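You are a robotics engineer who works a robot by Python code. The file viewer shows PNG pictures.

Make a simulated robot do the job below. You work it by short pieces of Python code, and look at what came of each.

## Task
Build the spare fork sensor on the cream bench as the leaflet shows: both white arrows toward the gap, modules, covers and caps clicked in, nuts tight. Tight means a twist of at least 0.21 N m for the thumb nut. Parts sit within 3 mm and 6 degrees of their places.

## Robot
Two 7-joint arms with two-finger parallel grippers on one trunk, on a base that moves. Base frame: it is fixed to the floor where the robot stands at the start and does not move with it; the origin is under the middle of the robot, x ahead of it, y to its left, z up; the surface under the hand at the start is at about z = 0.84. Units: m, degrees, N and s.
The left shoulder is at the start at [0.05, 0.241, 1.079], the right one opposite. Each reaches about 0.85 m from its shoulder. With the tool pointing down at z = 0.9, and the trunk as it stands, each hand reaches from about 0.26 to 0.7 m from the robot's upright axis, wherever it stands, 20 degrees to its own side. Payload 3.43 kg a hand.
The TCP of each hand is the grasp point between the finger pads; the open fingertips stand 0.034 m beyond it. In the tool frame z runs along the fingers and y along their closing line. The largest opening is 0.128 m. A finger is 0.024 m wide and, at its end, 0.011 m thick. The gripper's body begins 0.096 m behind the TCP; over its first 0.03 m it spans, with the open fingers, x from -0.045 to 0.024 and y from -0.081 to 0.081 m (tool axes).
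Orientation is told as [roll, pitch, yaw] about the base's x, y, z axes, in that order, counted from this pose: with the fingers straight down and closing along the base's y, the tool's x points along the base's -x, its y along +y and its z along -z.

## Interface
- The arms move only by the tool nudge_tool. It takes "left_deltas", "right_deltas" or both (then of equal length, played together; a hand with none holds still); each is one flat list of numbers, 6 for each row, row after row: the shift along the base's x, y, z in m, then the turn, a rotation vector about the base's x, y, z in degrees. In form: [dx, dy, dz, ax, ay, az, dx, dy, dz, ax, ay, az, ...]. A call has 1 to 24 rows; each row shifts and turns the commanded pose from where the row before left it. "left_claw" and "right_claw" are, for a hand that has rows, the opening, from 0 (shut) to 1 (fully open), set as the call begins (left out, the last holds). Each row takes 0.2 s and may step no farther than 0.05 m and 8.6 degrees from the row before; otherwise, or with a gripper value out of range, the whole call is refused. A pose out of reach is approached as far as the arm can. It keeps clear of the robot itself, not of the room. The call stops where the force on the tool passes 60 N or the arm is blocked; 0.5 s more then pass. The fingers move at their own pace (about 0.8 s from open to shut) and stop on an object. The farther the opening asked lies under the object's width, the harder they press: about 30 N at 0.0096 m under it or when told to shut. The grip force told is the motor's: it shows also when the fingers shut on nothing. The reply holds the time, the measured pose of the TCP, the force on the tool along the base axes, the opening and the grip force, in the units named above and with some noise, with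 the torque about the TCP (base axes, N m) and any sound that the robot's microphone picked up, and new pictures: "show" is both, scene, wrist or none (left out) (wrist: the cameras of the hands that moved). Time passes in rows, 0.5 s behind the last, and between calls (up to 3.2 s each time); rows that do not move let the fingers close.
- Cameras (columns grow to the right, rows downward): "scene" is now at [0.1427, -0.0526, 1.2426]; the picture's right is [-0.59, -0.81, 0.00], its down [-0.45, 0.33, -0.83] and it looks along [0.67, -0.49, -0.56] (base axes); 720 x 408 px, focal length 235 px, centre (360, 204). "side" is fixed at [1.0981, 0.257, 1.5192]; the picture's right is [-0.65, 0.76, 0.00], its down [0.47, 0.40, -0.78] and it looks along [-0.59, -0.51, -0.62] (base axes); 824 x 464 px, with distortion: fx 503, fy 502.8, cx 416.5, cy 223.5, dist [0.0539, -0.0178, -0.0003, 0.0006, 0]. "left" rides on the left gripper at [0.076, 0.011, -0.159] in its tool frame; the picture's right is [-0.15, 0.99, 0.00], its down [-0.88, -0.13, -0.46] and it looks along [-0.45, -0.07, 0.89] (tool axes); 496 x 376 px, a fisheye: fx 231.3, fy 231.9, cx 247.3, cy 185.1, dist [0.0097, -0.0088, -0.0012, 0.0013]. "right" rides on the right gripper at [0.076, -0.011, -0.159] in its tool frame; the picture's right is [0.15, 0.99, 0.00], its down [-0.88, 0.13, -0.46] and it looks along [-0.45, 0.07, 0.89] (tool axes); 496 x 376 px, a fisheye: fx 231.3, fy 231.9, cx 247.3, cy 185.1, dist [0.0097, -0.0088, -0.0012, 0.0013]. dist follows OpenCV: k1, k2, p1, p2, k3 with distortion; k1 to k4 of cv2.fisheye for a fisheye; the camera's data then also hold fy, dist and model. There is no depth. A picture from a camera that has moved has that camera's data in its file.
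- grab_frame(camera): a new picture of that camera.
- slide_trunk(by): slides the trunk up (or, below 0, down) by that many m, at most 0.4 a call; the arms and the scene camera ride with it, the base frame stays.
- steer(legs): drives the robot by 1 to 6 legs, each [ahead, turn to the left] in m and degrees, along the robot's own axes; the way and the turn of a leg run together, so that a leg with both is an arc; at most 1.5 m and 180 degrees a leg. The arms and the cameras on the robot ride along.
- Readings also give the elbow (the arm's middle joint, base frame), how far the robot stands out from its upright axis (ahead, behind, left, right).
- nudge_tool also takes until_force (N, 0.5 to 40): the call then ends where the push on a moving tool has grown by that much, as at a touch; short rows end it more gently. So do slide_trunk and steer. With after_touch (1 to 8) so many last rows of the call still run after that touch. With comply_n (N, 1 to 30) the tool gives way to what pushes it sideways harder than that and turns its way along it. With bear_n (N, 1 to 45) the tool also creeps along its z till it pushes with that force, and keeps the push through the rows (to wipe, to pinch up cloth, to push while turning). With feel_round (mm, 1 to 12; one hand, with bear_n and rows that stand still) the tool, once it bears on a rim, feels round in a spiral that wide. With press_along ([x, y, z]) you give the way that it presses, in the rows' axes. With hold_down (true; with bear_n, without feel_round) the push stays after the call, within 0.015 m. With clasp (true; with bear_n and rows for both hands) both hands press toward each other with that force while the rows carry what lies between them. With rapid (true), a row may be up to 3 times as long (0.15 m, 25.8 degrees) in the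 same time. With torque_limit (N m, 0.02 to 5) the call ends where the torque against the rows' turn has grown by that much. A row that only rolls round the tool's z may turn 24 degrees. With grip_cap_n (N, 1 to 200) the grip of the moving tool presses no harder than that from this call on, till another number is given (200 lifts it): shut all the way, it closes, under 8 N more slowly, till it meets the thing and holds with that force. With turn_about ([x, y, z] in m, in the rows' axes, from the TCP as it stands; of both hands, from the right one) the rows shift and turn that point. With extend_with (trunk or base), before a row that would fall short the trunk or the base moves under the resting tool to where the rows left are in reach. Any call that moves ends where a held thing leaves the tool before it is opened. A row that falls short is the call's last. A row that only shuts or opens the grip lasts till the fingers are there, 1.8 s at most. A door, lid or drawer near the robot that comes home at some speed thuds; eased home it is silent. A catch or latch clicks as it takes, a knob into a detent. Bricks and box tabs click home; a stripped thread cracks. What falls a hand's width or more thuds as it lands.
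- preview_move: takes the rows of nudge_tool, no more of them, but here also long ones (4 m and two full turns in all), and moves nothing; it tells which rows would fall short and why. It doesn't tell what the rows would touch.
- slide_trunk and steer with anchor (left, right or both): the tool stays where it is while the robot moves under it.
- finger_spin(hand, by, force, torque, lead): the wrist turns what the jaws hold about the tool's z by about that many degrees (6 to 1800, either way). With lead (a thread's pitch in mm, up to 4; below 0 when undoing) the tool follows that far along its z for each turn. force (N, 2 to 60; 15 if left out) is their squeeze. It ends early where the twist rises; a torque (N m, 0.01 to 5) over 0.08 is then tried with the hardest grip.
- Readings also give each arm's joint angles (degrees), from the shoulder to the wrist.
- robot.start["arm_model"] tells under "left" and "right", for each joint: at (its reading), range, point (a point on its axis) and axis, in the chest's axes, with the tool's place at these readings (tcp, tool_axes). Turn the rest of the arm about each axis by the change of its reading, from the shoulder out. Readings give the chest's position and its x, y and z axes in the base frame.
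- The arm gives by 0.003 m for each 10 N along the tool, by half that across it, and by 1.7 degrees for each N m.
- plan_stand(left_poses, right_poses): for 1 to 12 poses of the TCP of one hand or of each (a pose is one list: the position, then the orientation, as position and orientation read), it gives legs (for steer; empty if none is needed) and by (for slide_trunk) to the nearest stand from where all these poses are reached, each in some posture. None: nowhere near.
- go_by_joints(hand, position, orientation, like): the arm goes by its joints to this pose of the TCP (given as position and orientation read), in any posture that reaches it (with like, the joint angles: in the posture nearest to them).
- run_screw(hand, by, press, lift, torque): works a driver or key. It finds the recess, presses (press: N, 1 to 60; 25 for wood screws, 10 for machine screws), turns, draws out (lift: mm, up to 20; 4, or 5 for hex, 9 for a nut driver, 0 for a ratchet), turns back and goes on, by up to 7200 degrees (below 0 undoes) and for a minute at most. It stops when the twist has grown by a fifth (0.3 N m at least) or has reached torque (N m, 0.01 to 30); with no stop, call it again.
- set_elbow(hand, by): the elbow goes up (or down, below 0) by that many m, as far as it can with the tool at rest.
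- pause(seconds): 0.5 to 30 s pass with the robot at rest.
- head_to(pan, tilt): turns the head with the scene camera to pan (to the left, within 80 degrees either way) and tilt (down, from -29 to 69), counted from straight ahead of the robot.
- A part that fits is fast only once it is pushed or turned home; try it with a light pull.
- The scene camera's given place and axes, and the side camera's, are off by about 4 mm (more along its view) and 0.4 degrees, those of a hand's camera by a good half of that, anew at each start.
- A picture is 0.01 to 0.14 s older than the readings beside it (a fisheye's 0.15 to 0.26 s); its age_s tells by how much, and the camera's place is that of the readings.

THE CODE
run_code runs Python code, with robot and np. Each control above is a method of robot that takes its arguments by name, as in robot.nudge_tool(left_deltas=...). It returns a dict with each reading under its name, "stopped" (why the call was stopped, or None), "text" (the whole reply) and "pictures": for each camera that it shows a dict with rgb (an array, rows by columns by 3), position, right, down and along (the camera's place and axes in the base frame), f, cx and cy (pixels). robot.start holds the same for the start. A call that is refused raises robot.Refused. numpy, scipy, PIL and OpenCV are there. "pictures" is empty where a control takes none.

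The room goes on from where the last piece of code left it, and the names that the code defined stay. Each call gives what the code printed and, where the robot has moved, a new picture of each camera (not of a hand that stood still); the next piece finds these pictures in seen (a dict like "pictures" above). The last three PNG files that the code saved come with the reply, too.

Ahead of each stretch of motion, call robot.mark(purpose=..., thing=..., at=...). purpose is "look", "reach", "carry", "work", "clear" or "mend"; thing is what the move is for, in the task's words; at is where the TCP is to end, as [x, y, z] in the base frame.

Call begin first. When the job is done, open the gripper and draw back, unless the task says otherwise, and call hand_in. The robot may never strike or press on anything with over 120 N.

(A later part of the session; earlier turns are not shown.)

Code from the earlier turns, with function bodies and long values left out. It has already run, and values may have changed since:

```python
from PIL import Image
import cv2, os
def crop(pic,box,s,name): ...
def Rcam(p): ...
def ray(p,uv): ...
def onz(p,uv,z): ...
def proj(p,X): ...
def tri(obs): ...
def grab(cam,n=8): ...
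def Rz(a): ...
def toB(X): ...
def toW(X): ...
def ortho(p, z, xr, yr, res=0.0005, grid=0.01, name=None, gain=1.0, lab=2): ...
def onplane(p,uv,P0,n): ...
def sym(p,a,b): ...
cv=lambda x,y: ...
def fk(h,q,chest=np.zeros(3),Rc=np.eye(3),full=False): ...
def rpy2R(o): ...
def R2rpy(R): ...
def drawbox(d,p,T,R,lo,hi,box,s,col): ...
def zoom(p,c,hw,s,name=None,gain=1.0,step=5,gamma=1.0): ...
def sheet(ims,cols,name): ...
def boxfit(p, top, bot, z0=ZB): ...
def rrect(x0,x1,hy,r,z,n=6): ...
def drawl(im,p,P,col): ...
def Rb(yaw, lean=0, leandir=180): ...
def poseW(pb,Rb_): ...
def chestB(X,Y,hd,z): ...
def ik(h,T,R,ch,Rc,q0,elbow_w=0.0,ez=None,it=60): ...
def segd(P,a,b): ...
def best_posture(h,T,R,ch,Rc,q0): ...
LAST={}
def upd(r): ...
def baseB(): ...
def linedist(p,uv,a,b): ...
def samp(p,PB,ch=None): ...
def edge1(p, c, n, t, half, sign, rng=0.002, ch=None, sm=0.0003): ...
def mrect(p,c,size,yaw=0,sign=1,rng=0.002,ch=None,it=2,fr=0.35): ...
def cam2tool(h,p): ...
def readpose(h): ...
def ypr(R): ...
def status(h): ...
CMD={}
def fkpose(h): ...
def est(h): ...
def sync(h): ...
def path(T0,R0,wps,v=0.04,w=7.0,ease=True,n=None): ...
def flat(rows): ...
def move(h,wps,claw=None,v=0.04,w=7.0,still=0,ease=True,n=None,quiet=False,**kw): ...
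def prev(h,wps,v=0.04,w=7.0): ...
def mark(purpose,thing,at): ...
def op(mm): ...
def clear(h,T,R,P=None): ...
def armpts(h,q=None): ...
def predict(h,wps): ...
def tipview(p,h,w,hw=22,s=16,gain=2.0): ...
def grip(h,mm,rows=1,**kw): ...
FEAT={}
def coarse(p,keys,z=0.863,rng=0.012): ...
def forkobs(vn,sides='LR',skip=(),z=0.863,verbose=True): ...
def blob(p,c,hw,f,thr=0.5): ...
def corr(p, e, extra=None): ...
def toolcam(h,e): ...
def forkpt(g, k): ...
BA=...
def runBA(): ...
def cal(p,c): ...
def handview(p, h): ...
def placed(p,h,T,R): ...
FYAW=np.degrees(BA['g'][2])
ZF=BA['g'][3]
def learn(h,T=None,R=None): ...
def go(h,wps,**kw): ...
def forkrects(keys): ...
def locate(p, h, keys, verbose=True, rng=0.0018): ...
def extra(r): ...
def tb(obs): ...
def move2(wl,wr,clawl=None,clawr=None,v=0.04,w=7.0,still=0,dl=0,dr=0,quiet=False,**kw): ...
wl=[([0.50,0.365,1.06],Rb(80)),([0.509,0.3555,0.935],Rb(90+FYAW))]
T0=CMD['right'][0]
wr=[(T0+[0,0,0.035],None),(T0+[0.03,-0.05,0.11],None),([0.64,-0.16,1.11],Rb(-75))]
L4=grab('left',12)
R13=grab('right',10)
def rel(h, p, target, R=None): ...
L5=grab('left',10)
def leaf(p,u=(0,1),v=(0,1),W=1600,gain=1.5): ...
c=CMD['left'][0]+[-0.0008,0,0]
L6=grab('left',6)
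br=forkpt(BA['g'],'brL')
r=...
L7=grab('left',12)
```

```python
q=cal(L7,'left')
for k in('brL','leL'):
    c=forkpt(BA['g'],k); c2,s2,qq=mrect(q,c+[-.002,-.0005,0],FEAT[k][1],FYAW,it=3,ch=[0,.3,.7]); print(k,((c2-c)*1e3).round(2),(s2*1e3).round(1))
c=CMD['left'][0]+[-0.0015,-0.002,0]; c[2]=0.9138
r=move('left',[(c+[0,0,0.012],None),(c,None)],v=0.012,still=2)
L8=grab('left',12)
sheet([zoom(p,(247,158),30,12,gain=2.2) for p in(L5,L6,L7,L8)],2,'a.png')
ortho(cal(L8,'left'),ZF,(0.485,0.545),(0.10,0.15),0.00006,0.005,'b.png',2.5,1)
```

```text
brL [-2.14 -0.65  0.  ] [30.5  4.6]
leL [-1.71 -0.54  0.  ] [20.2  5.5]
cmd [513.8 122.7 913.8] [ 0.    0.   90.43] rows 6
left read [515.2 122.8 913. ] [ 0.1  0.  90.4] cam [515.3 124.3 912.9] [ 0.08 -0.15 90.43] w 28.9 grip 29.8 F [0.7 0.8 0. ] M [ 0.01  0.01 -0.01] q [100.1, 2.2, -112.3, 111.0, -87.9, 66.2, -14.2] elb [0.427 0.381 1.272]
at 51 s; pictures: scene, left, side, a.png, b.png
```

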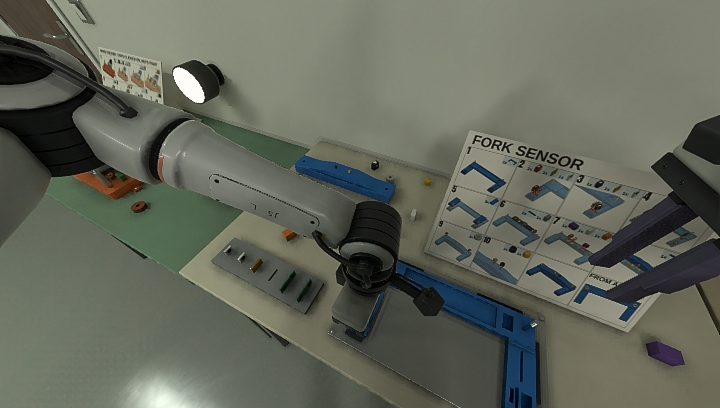

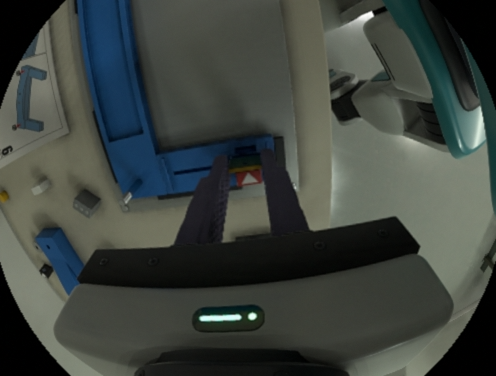

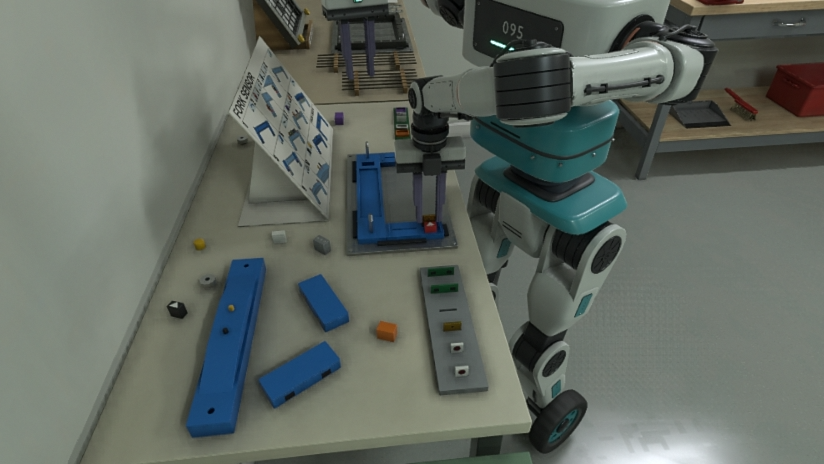

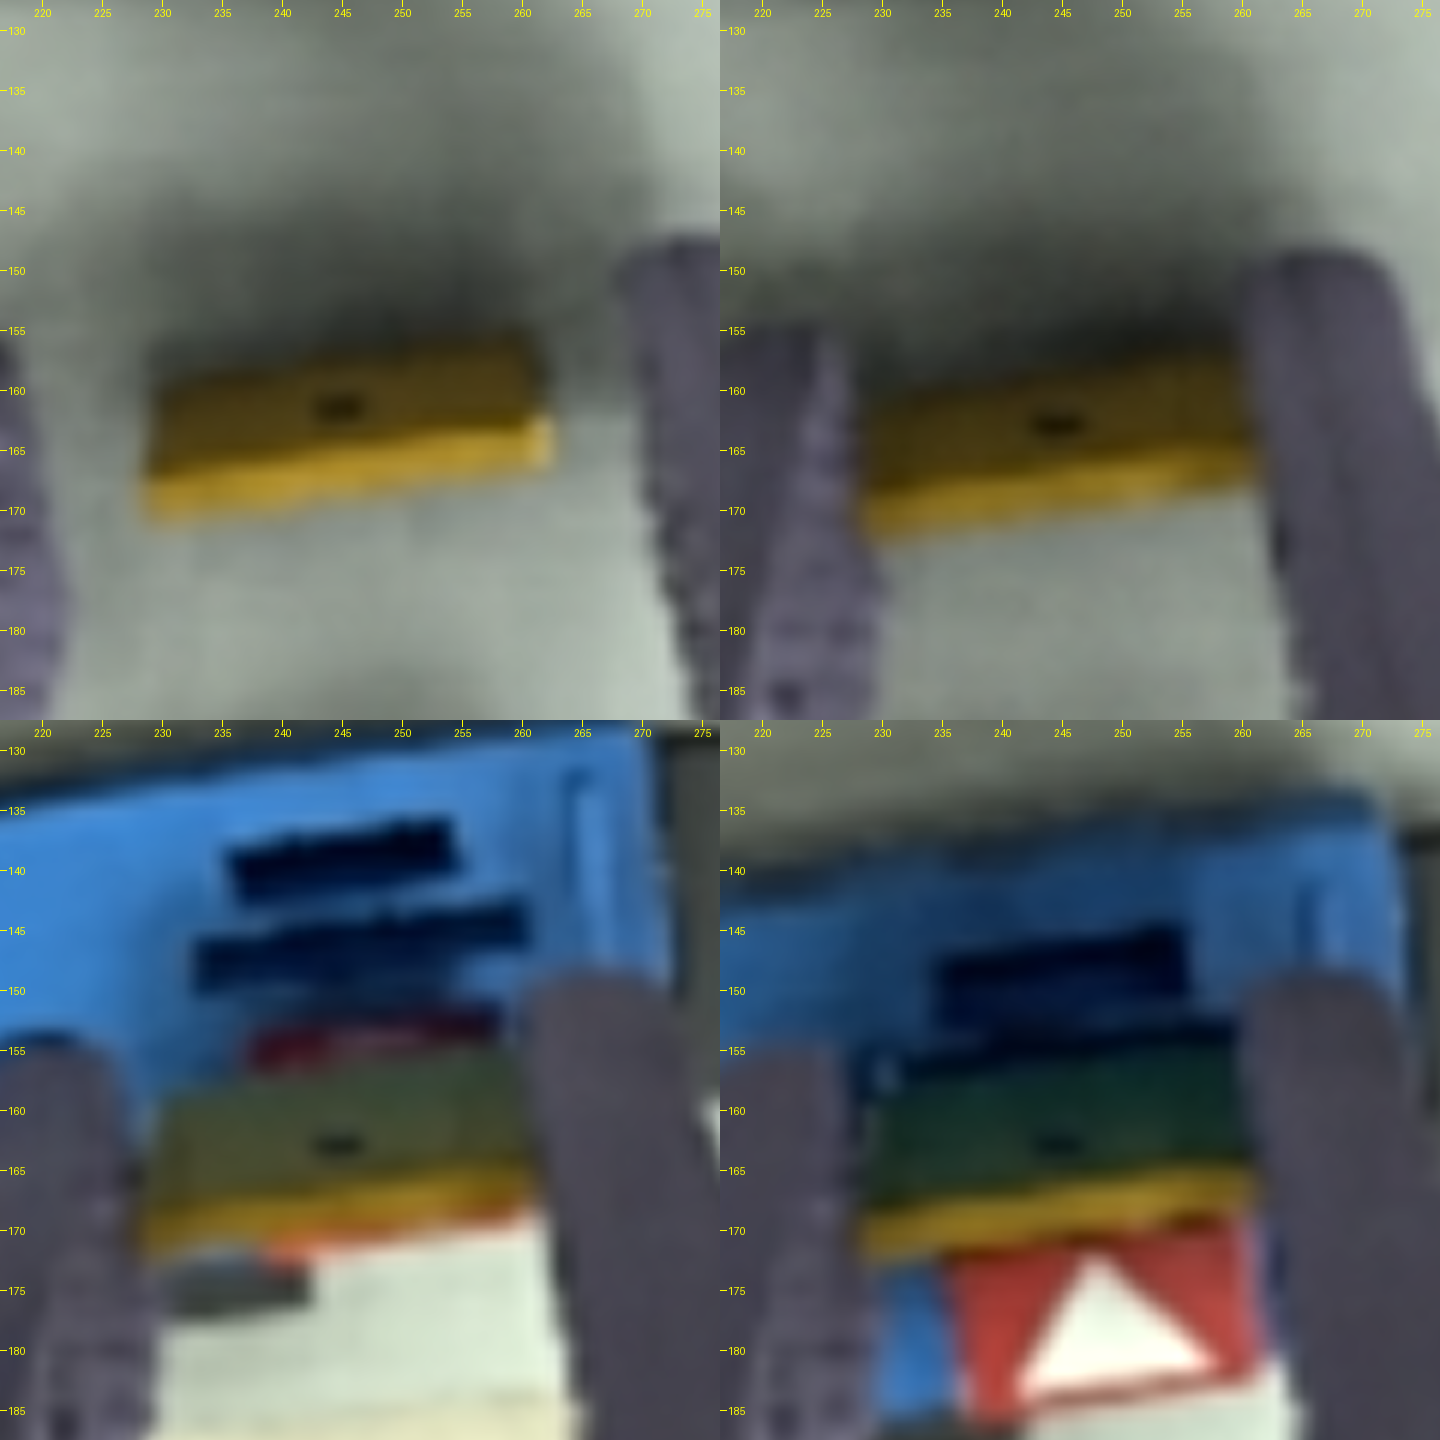

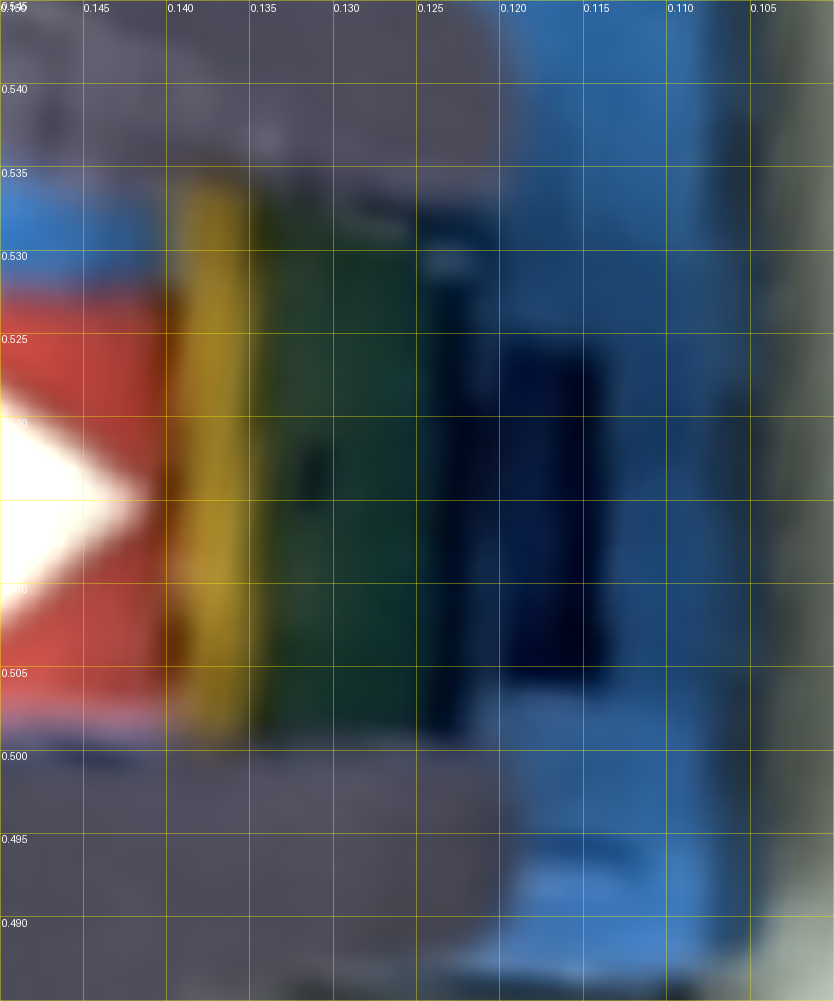

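```python
mark('work','brass plate',br+[0,0,0.041])
c=CMD['left'][0]+[-0.001,-0.0002,0]
r=move('left',[(c+[0,0,-0.001],None)],quiet=True)
r=move('left',[(c+[0,0,-0.018],None)],v=0.002,ease=False,until_force=4)
L9=grab('left',8); zoom(L9,(247,158),40,10,'a.png',gain=2.2)
```

```text
["stopped in row 8 (left hand): the force on the tool changed by as much as was asked; the commanded pose now lies on the row's line, as far along as the tool got"]
cmd [514.1 123.4 901.2] [ 0.09 -0.07 90.45] rows 9
left read [513.6 123.  901.1] [ 0.1  0.  90.4] cam [514.6 123.8 901.4] [ 0.08 -0.13 90.51] w 28.9 grip 30.4 F [-0.2 -0.5  0. ] M [-0.02 -0.02  0.04] q [98.9, 1.8, -113.5, 110.9, -89.6, 65.3, -13.6] elb [0.429 0.385 1.265]
at 54 s; pictures: scene, left, side, a.png
```

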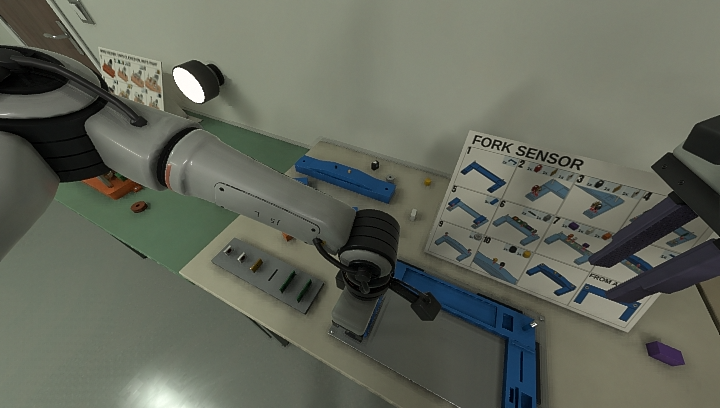

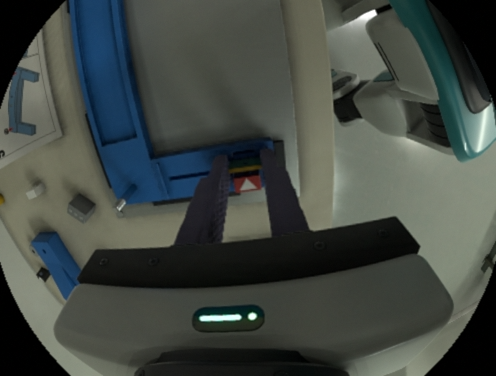

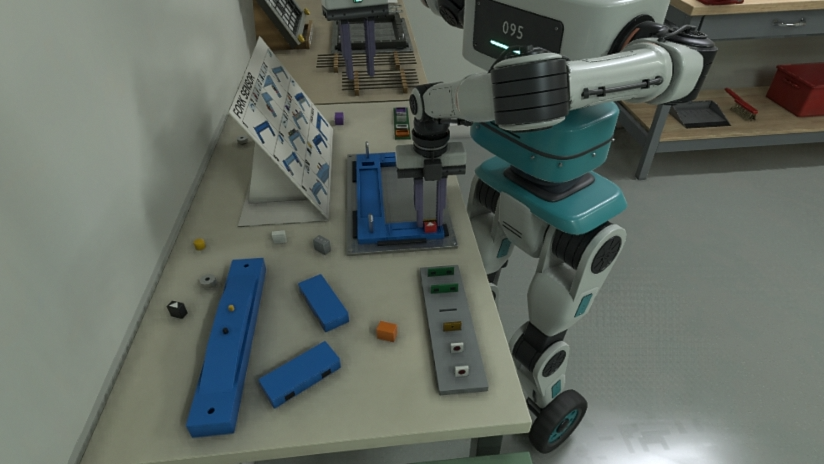

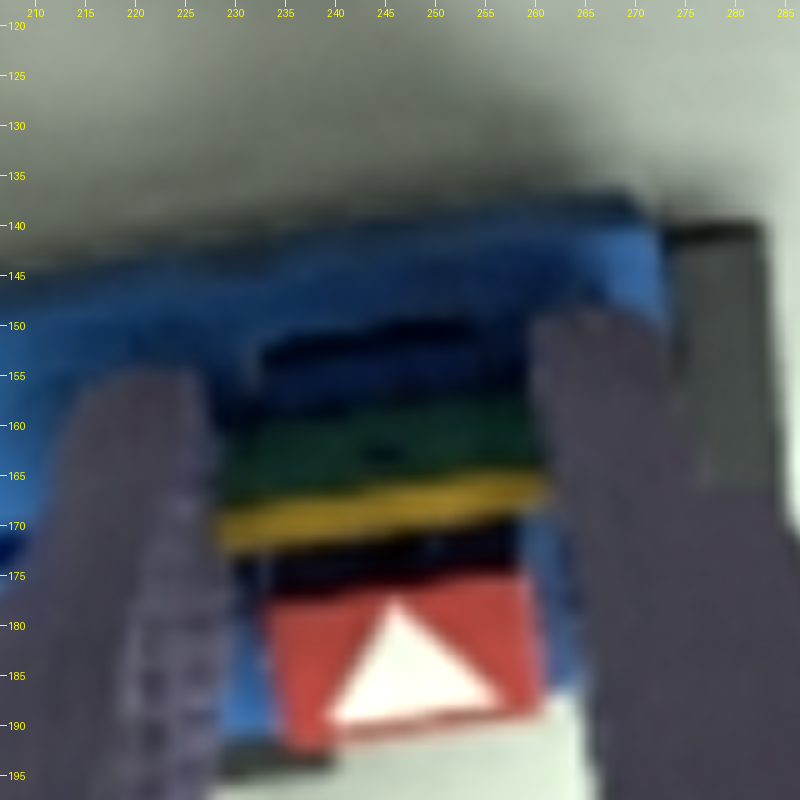

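```python
mark('clear','brass plate',br+[0,0,0.09])
c=CMD['left'][0].copy()
r=move('left',[(c+[0,0,-0.0003],None)],claw=op(37),still=2,quiet=True)
mark('reach','lens',[0.508,0.432,0.8935])
r=move('left',[(c+[0,0,0.03],None),(c+[0,0.04,0.052],None),([0.508,0.39,0.95],None),([0.5075,0.4325,0.925],Rb(90+FYAW))],v=0.045,still=2)
L10=grab('left',12); ortho(cal(L10,'left'),0.8685,(0.48,0.54),(0.38,0.50),0.00008,0.005,'a.png',1.3,2)
S5=grab('side',8); C5=grab('scene',8)
sheet([zoom(S5,(430,227),20,16,gain=1.6),zoom(C5,(358,317),20,16,gain=1.8)],2,'b.png')
```

```text
cmd [507.5 432.5 925. ] [ 0.    0.   90.43] rows 11
left read [503.6 434.9 923.8] [ 0.1  0.  90.4] cam [504.5 434.1 923.6] [ 0.09 -0.09 90.42] w 36.9 grip 0.0 F [-0.4  0.   0.4] M [ 0.01 -0.01 -0.02] q [103.2, 47.0, -118.6, 104.7, -85.7, 69.7, -66.0] elb [0.239 0.527 1.263]
at 57 s; pictures: scene, left, side, a.png, b.png
```

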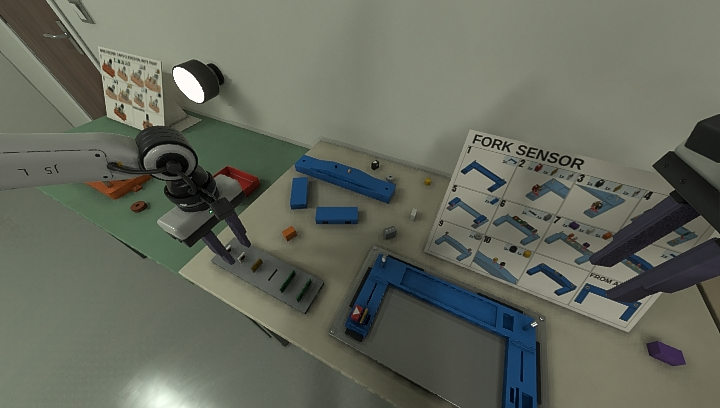

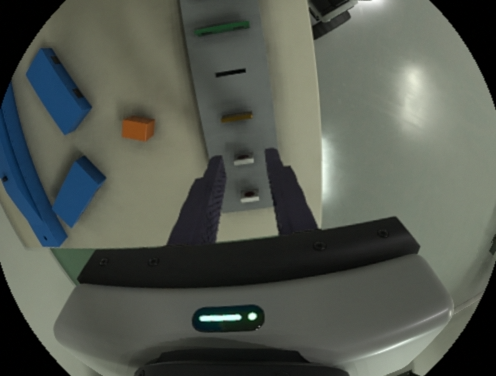

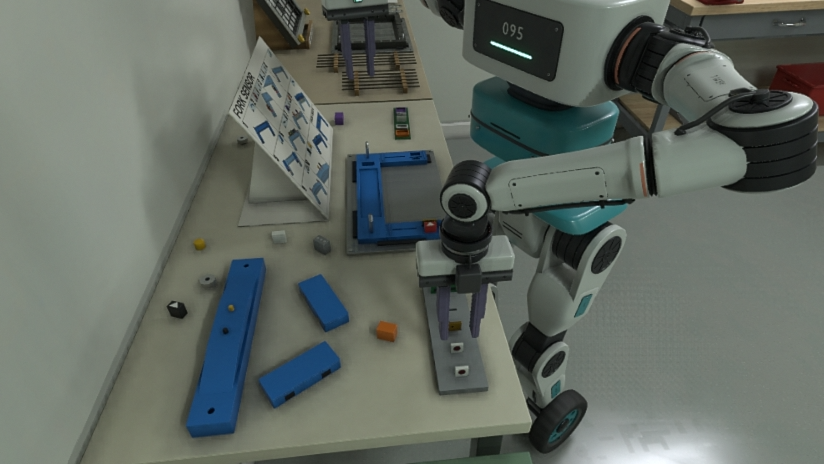

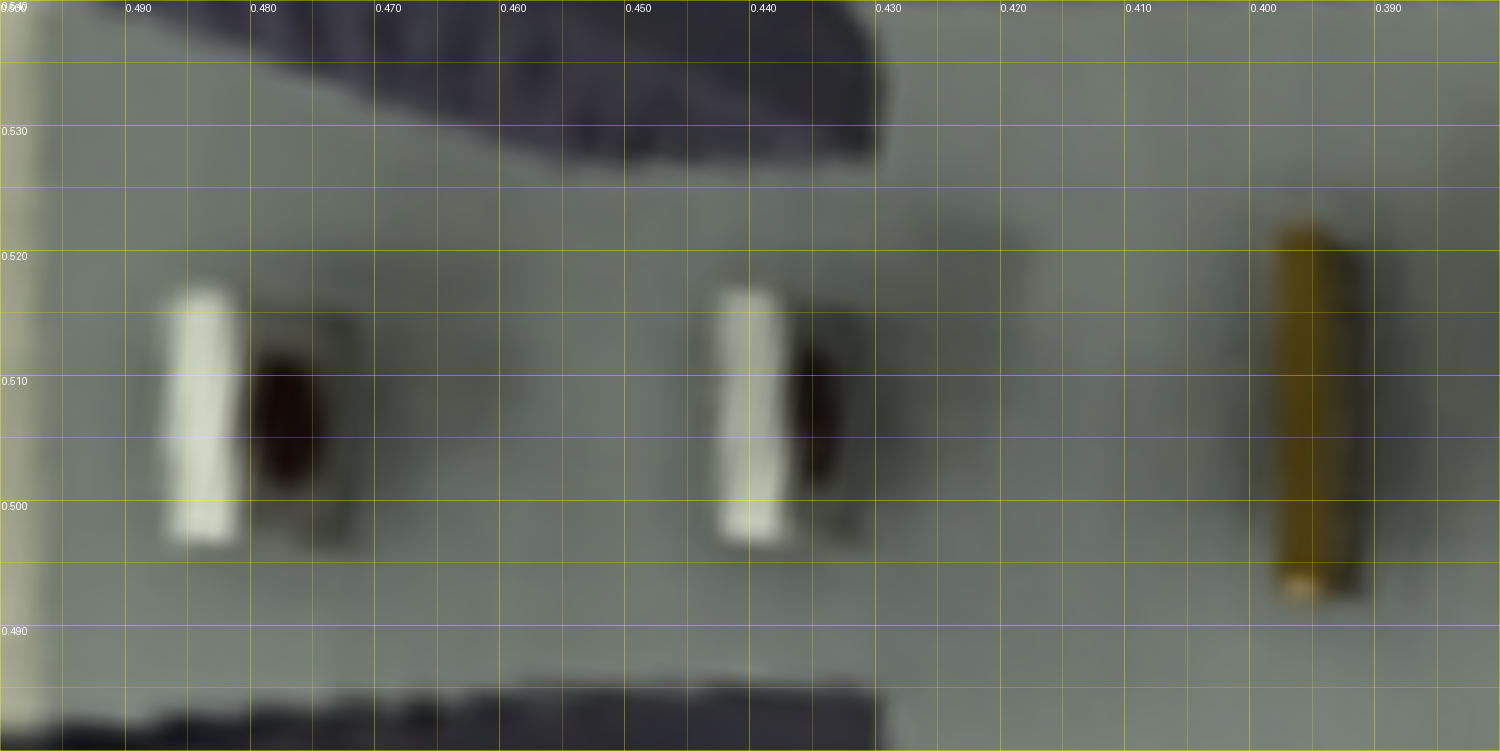

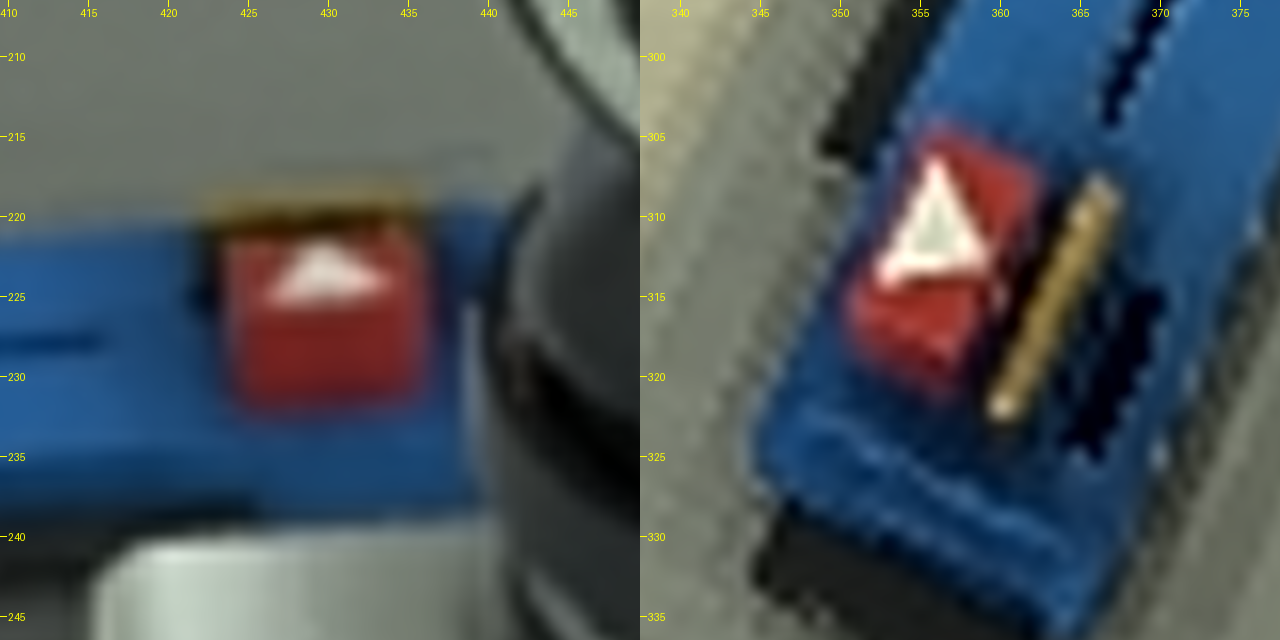

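```python
def move(h,wps,claw=None,v=0.04,w=7.0,still=0,ease=True,n=None,quiet=False,**kw):
    T00=CMD[h][0].copy(); rows,pq=path(*CMD[h],wps,v,w,ease,n)
    if still: rows=np.r_[rows,np.zeros((still,6))]
    k=int(np.ceil(len(rows)/24))
    for i,part in enumerate(np.array_split(rows,k)):
        a={h+'_deltas':flat(part)}
        if claw is not None: a[h+'_claw']=float(claw)
        r=upd(robot.nudge_tool(**a,**kw))
        if r['stopped']: break
    CMD[h]=pq[-1]
    if r['stopped'] and "on the row's line" in r['stopped'] and len(wps)==1:
        d=pq[-1][0]-T00; d/=np.linalg.norm(d); CMD[h]=(T00+d*((est(h)[0]-T00)@d),pq[-1][1])
    elif r['stopped'] or any(q in kw for q in('bear_n','comply_n','feel_round')): sync(h)
    if extra(r): print(extra(r))
    if not quiet: print('cmd',(CMD[h][0]*1000).round(1),ypr(CMD[h][1]),'rows',len(rows)); status(h)
    return r
c=rel('left',L10,[0.5071,0.4327,0.8935])
r=move('left',[(c+[0,0,0.015],None),(c,None)],v=0.015,still=1,claw=op(32))
L11=grab('left',10)
sheet([ortho(handview(L11,'left'),z,(-0.02,0.02),(-0.03,0.03),0.00008,0.005,None,1.8,1) for z in(-0.025,-0.0445)],2,'a.png')
```

```text
cmd [510.1 431.1 894.9] [ 0.    0.   90.43] rows 5
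left read [509.3 431.3 893.3] [ 0.2  0.  90.3] cam [508.5 430.5 894.2] [ 0.16 -0.23 90.44] w 31.8 grip 0.0 F [0.4 0.9 0.2] M [-0.04 -0.01 -0.03] q [99.7, 44.7, -120.3, 102.6, -88.1, 65.9, -65.1] elb [0.253 0.524 1.252]
at 59 s; pictures: scene, left, side, a.png
```

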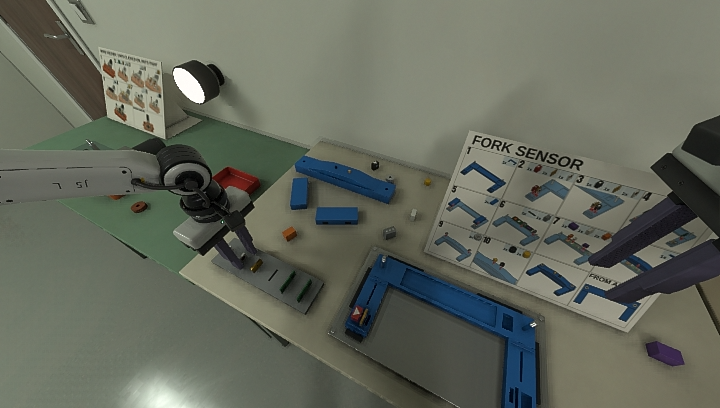

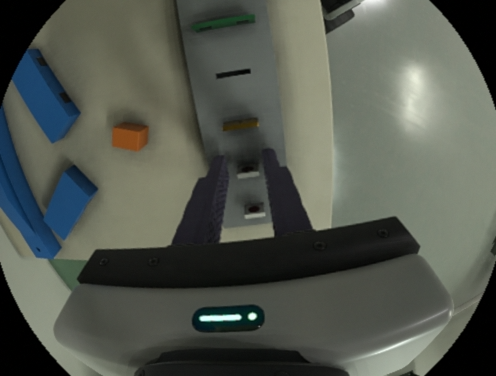

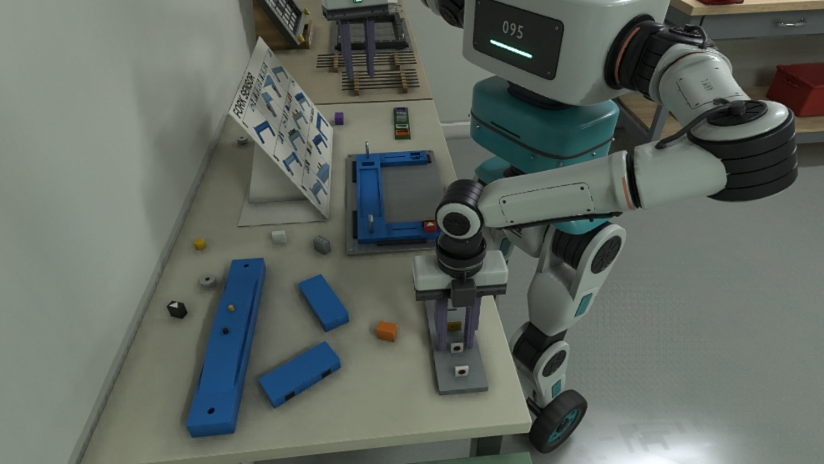

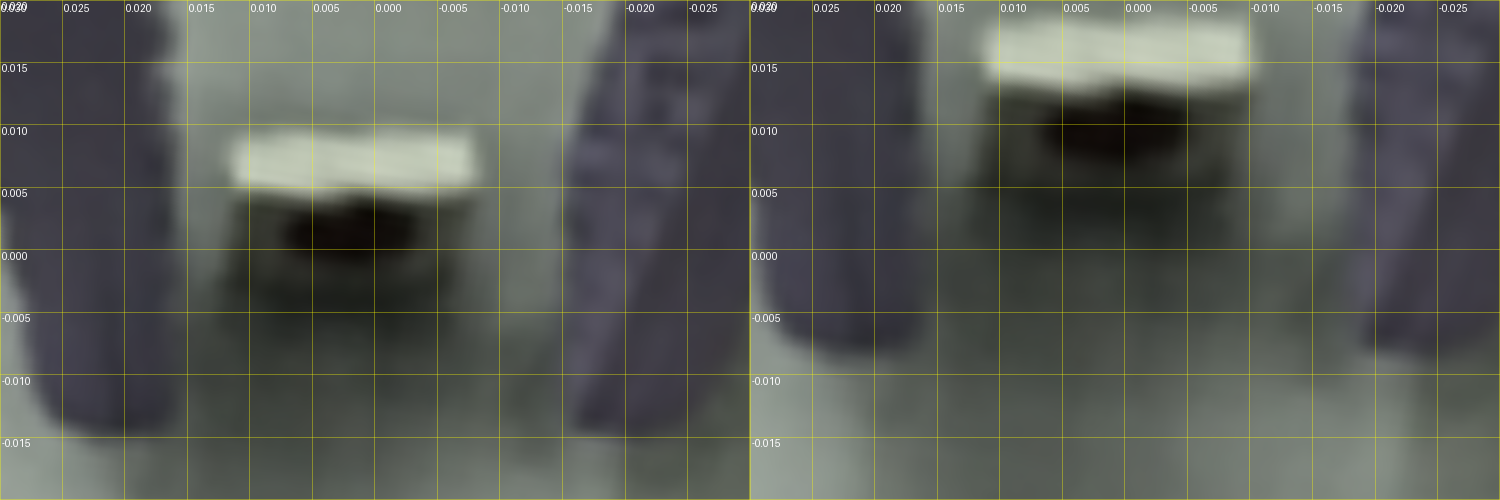

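```python
c=CMD['left'][0]+[-0.0014,0,0]
r=move('left',[(c,None)],claw=op(25),quiet=True)
r=grip('left',0); L12=grab('left',6)
le=forkpt(BA['g'],'leL'); mark('carry','lens',le+[0,-0.0075,0.042])
r=move('left',[(c+[0,0,0.015],None)],v=0.008,ease=False,quiet=True); print(r['stopped'],toB(LAST['left_wrist_force']))
r=move('left',[(c+[0,-0.002,0.04],None),([0.512,0.28,0.965],None),(le+[-0.001,0.005,0.092],None),(le+[-0.001,-0.008,0.075],None)],v=0.045,still=2)
L13=grab('left',12)
sheet([ortho(handview(L13,'left'),z,(-0.03,0.02),(-0.03,0.03),0.00008,0.005,None,1.8,1) for z in(-0.025,-0.051)],2,'a.png')
ortho(cal(L13,'left'),ZF,(0.48,0.60),(0.09,0.17),0.0001,0.005,'b.png',2.0,2)
q=cal(L13,'left')
for k in('leL','grL'):
    c=forkpt(BA['g'],k); c2,s2,qq=mrect(q,c+[-.001,0,0],FEAT[k][1],FYAW,it=3,ch=[0,.3,.7]); print(k,c2,((c2-c)*1e3).round(2),(s2*1e3).round(1))
```

```text
left read [506.7 430.6 895.7] [ 0.2  0.  90.3] cam [506.1 431.6 895.4] [ 0.16 -0.16 90.53] w 18.9 grip 29.7 F [0.6 0.7 0.5] M [ 0.01 -0.   -0.02] q [99.9, 45.1, -120.3, 102.9, -88.1, 66.0, -65.2] elb [0.249 0.527 1.252]
None [-0.8517 -0.1206 -0.1   ]
cmd [514.4 107.5 934.8] [ 0.    0.   90.43] rows 13
left read [513.4 107.3 934.5] [ 0.   0.2 90.4] cam [513.4 107.  934.9] [-0.01  0.04 90.39] w 18.9 grip 29.9 F [-0.4 -0.8  0.5] M [-0.02 -0.02  0.01] q [102.2, 0.6, -109.1, 111.4, -85.0, 68.0, -12.9] elb [0.426 0.375 1.281]
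leL [0.5148 0.1168 0.8598] [-0.57  1.34  0.  ] [18.9  7.1]
grL [0.5645 0.1305 0.8598] [-2.77  0.53  0.  ] [54.8  3.6]
at 63 s; pictures: scene, left, side, a.png, b.png
```

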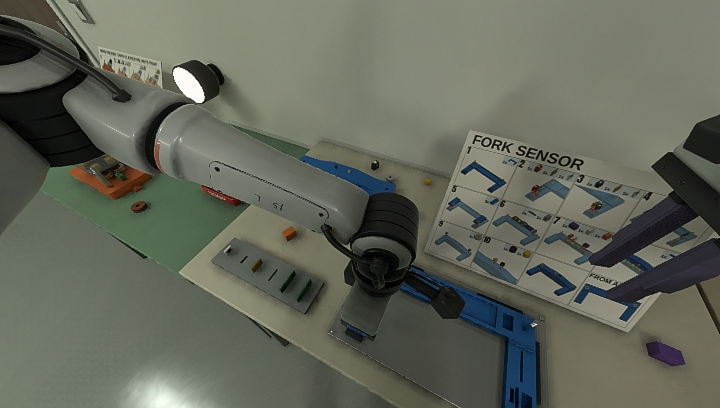

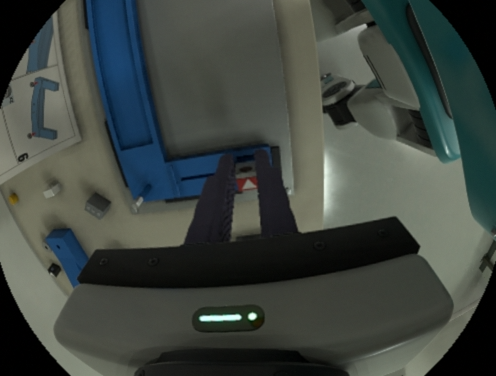

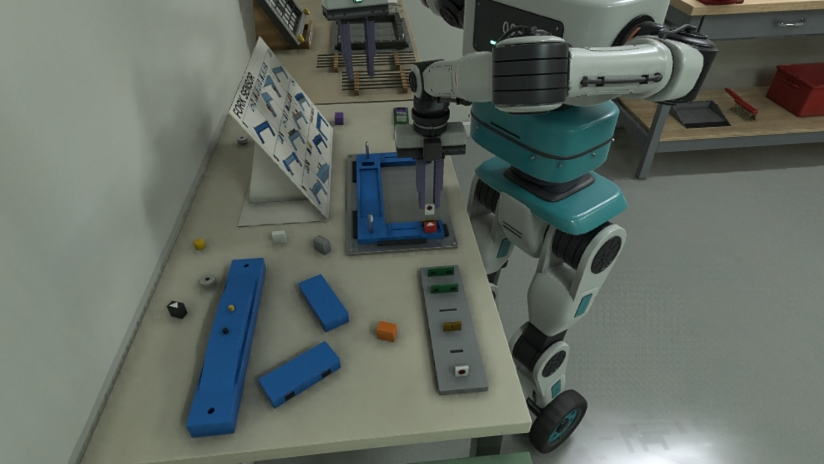

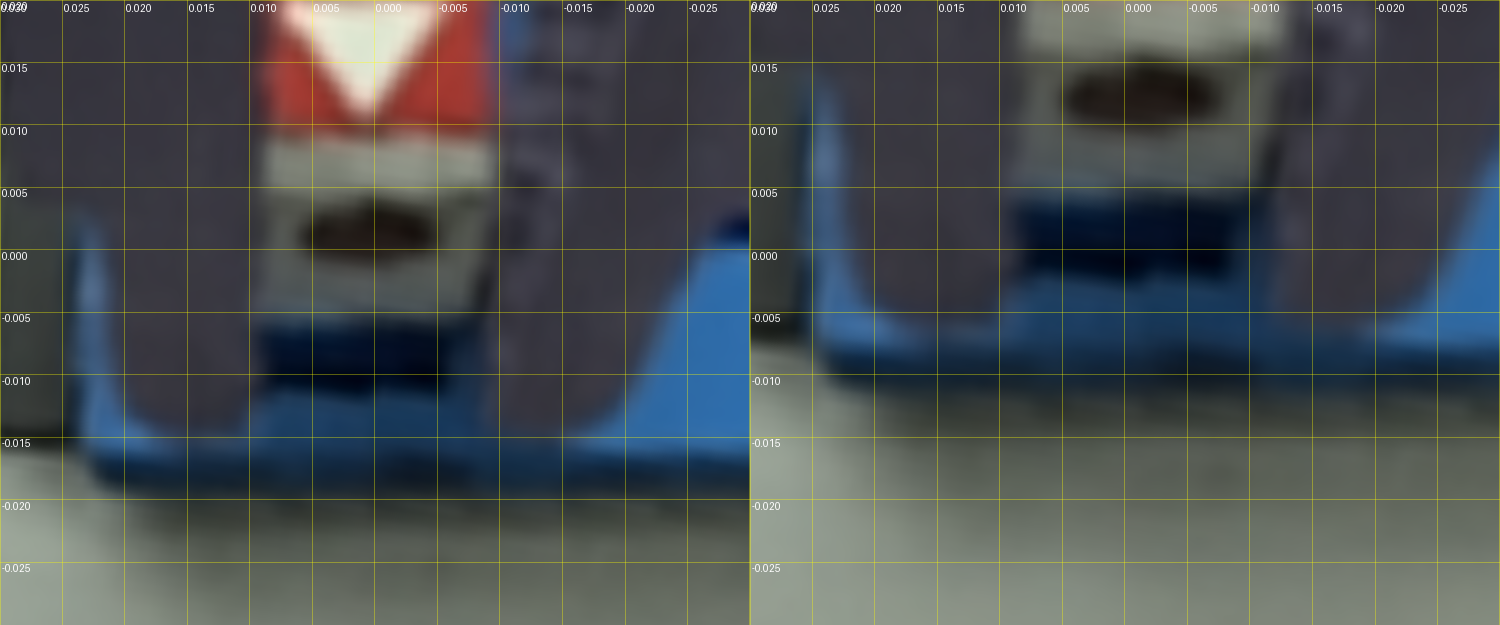

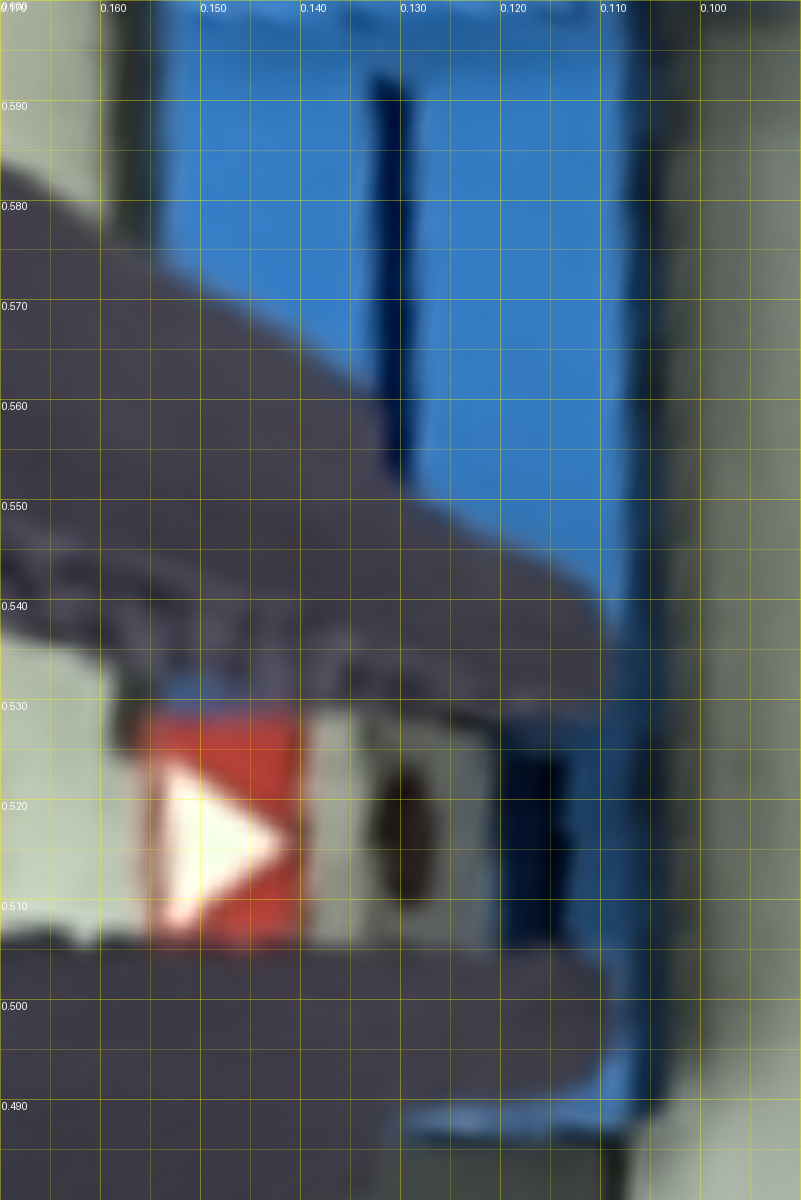

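```python
c=CMD['left'][0]+[0.0012,0.0018,0]; c[2]=0.9152
r=move('left',[(c+[0,0,0.010],None),(c,None)],v=0.012,still=2)
L14=grab('left',12)
ortho(cal(L14,'left'),ZF,(0.485,0.60),(0.10,0.15),0.00008,0.005,'b.png',2.5,1)
```

```text
cmd [515.6 109.3 915.2] [ 0.    0.   90.43] rows 5
left read [515.8 109.1 913.9] [ 0.   0.2 90.4] cam [515.8 109.3 914.3] [-0.07  0.07 90.44] w 18.9 grip 30.0 F [-0.1 -0.4  0.4] M [-0.01 -0.01 -0.02] q [100.5, -0.2, -112.1, 110.3, -87.4, 65.7, -12.8] elb [0.432 0.371 1.274]
at 65 s; pictures: scene, left, side, b.png
```

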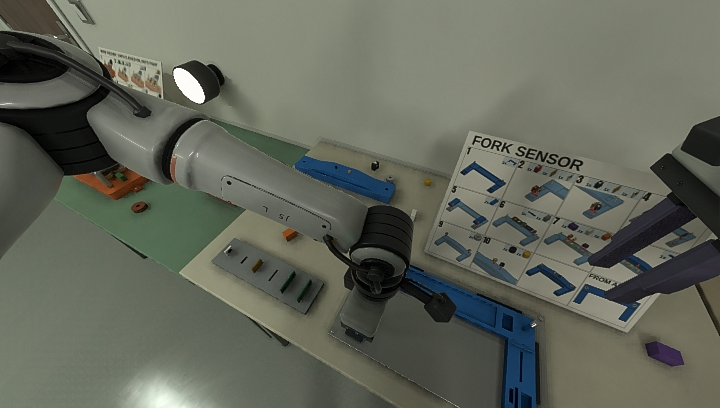

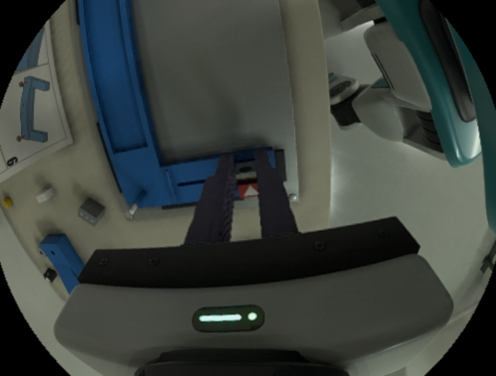

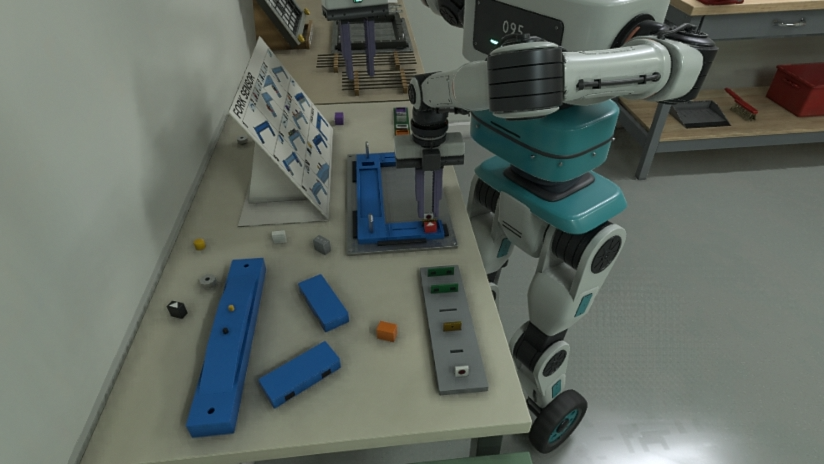

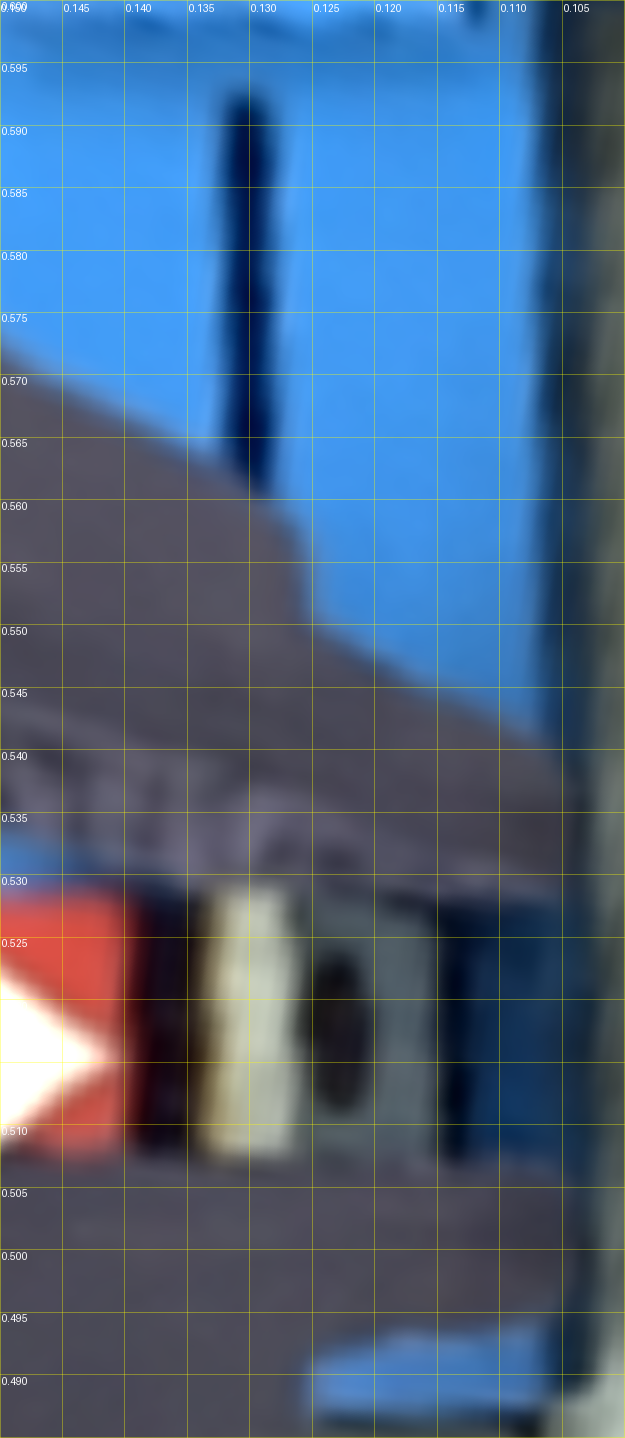

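```python
mark('work','lens',le+[0,-0.0075,0.042])
c=CMD['left'][0]+[-0.0009,-0.0011,0]
r=move('left',[(c+[0,0,-0.0005],None)],quiet=True)
r=move('left',[(c+[0,0,-0.017],None)],v=0.002,ease=False,until_force=4)
L15=grab('left',8); ortho(cal(L15,'left'),ZF,(0.485,0.60),(0.10,0.15),0.00008,0.005,'b.png',2.5,1)
```

```text
["stopped in row 9 (left hand): the force on the tool changed by as much as was asked; the commanded pose now lies on the row's line, as far along as the tool got"]
cmd [514.7 108.2 903.1] [ 0.    0.   90.43] rows 9
left read [514.2 107.4 902.7] [ 0.   0.2 90.4] cam [514.1 107.2 903.4] [ 0.    0.07 90.48] w 18.9 grip 29.9 F [-0.4  0.9  0.7] M [ 0.01 -0.01 -0.02] q [99.2, -0.9, -113.3, 109.8, -88.9, 64.8, -12.2] elb [0.437 0.367 1.268]
at 67 s; pictures: scene, left, side, b.png
```

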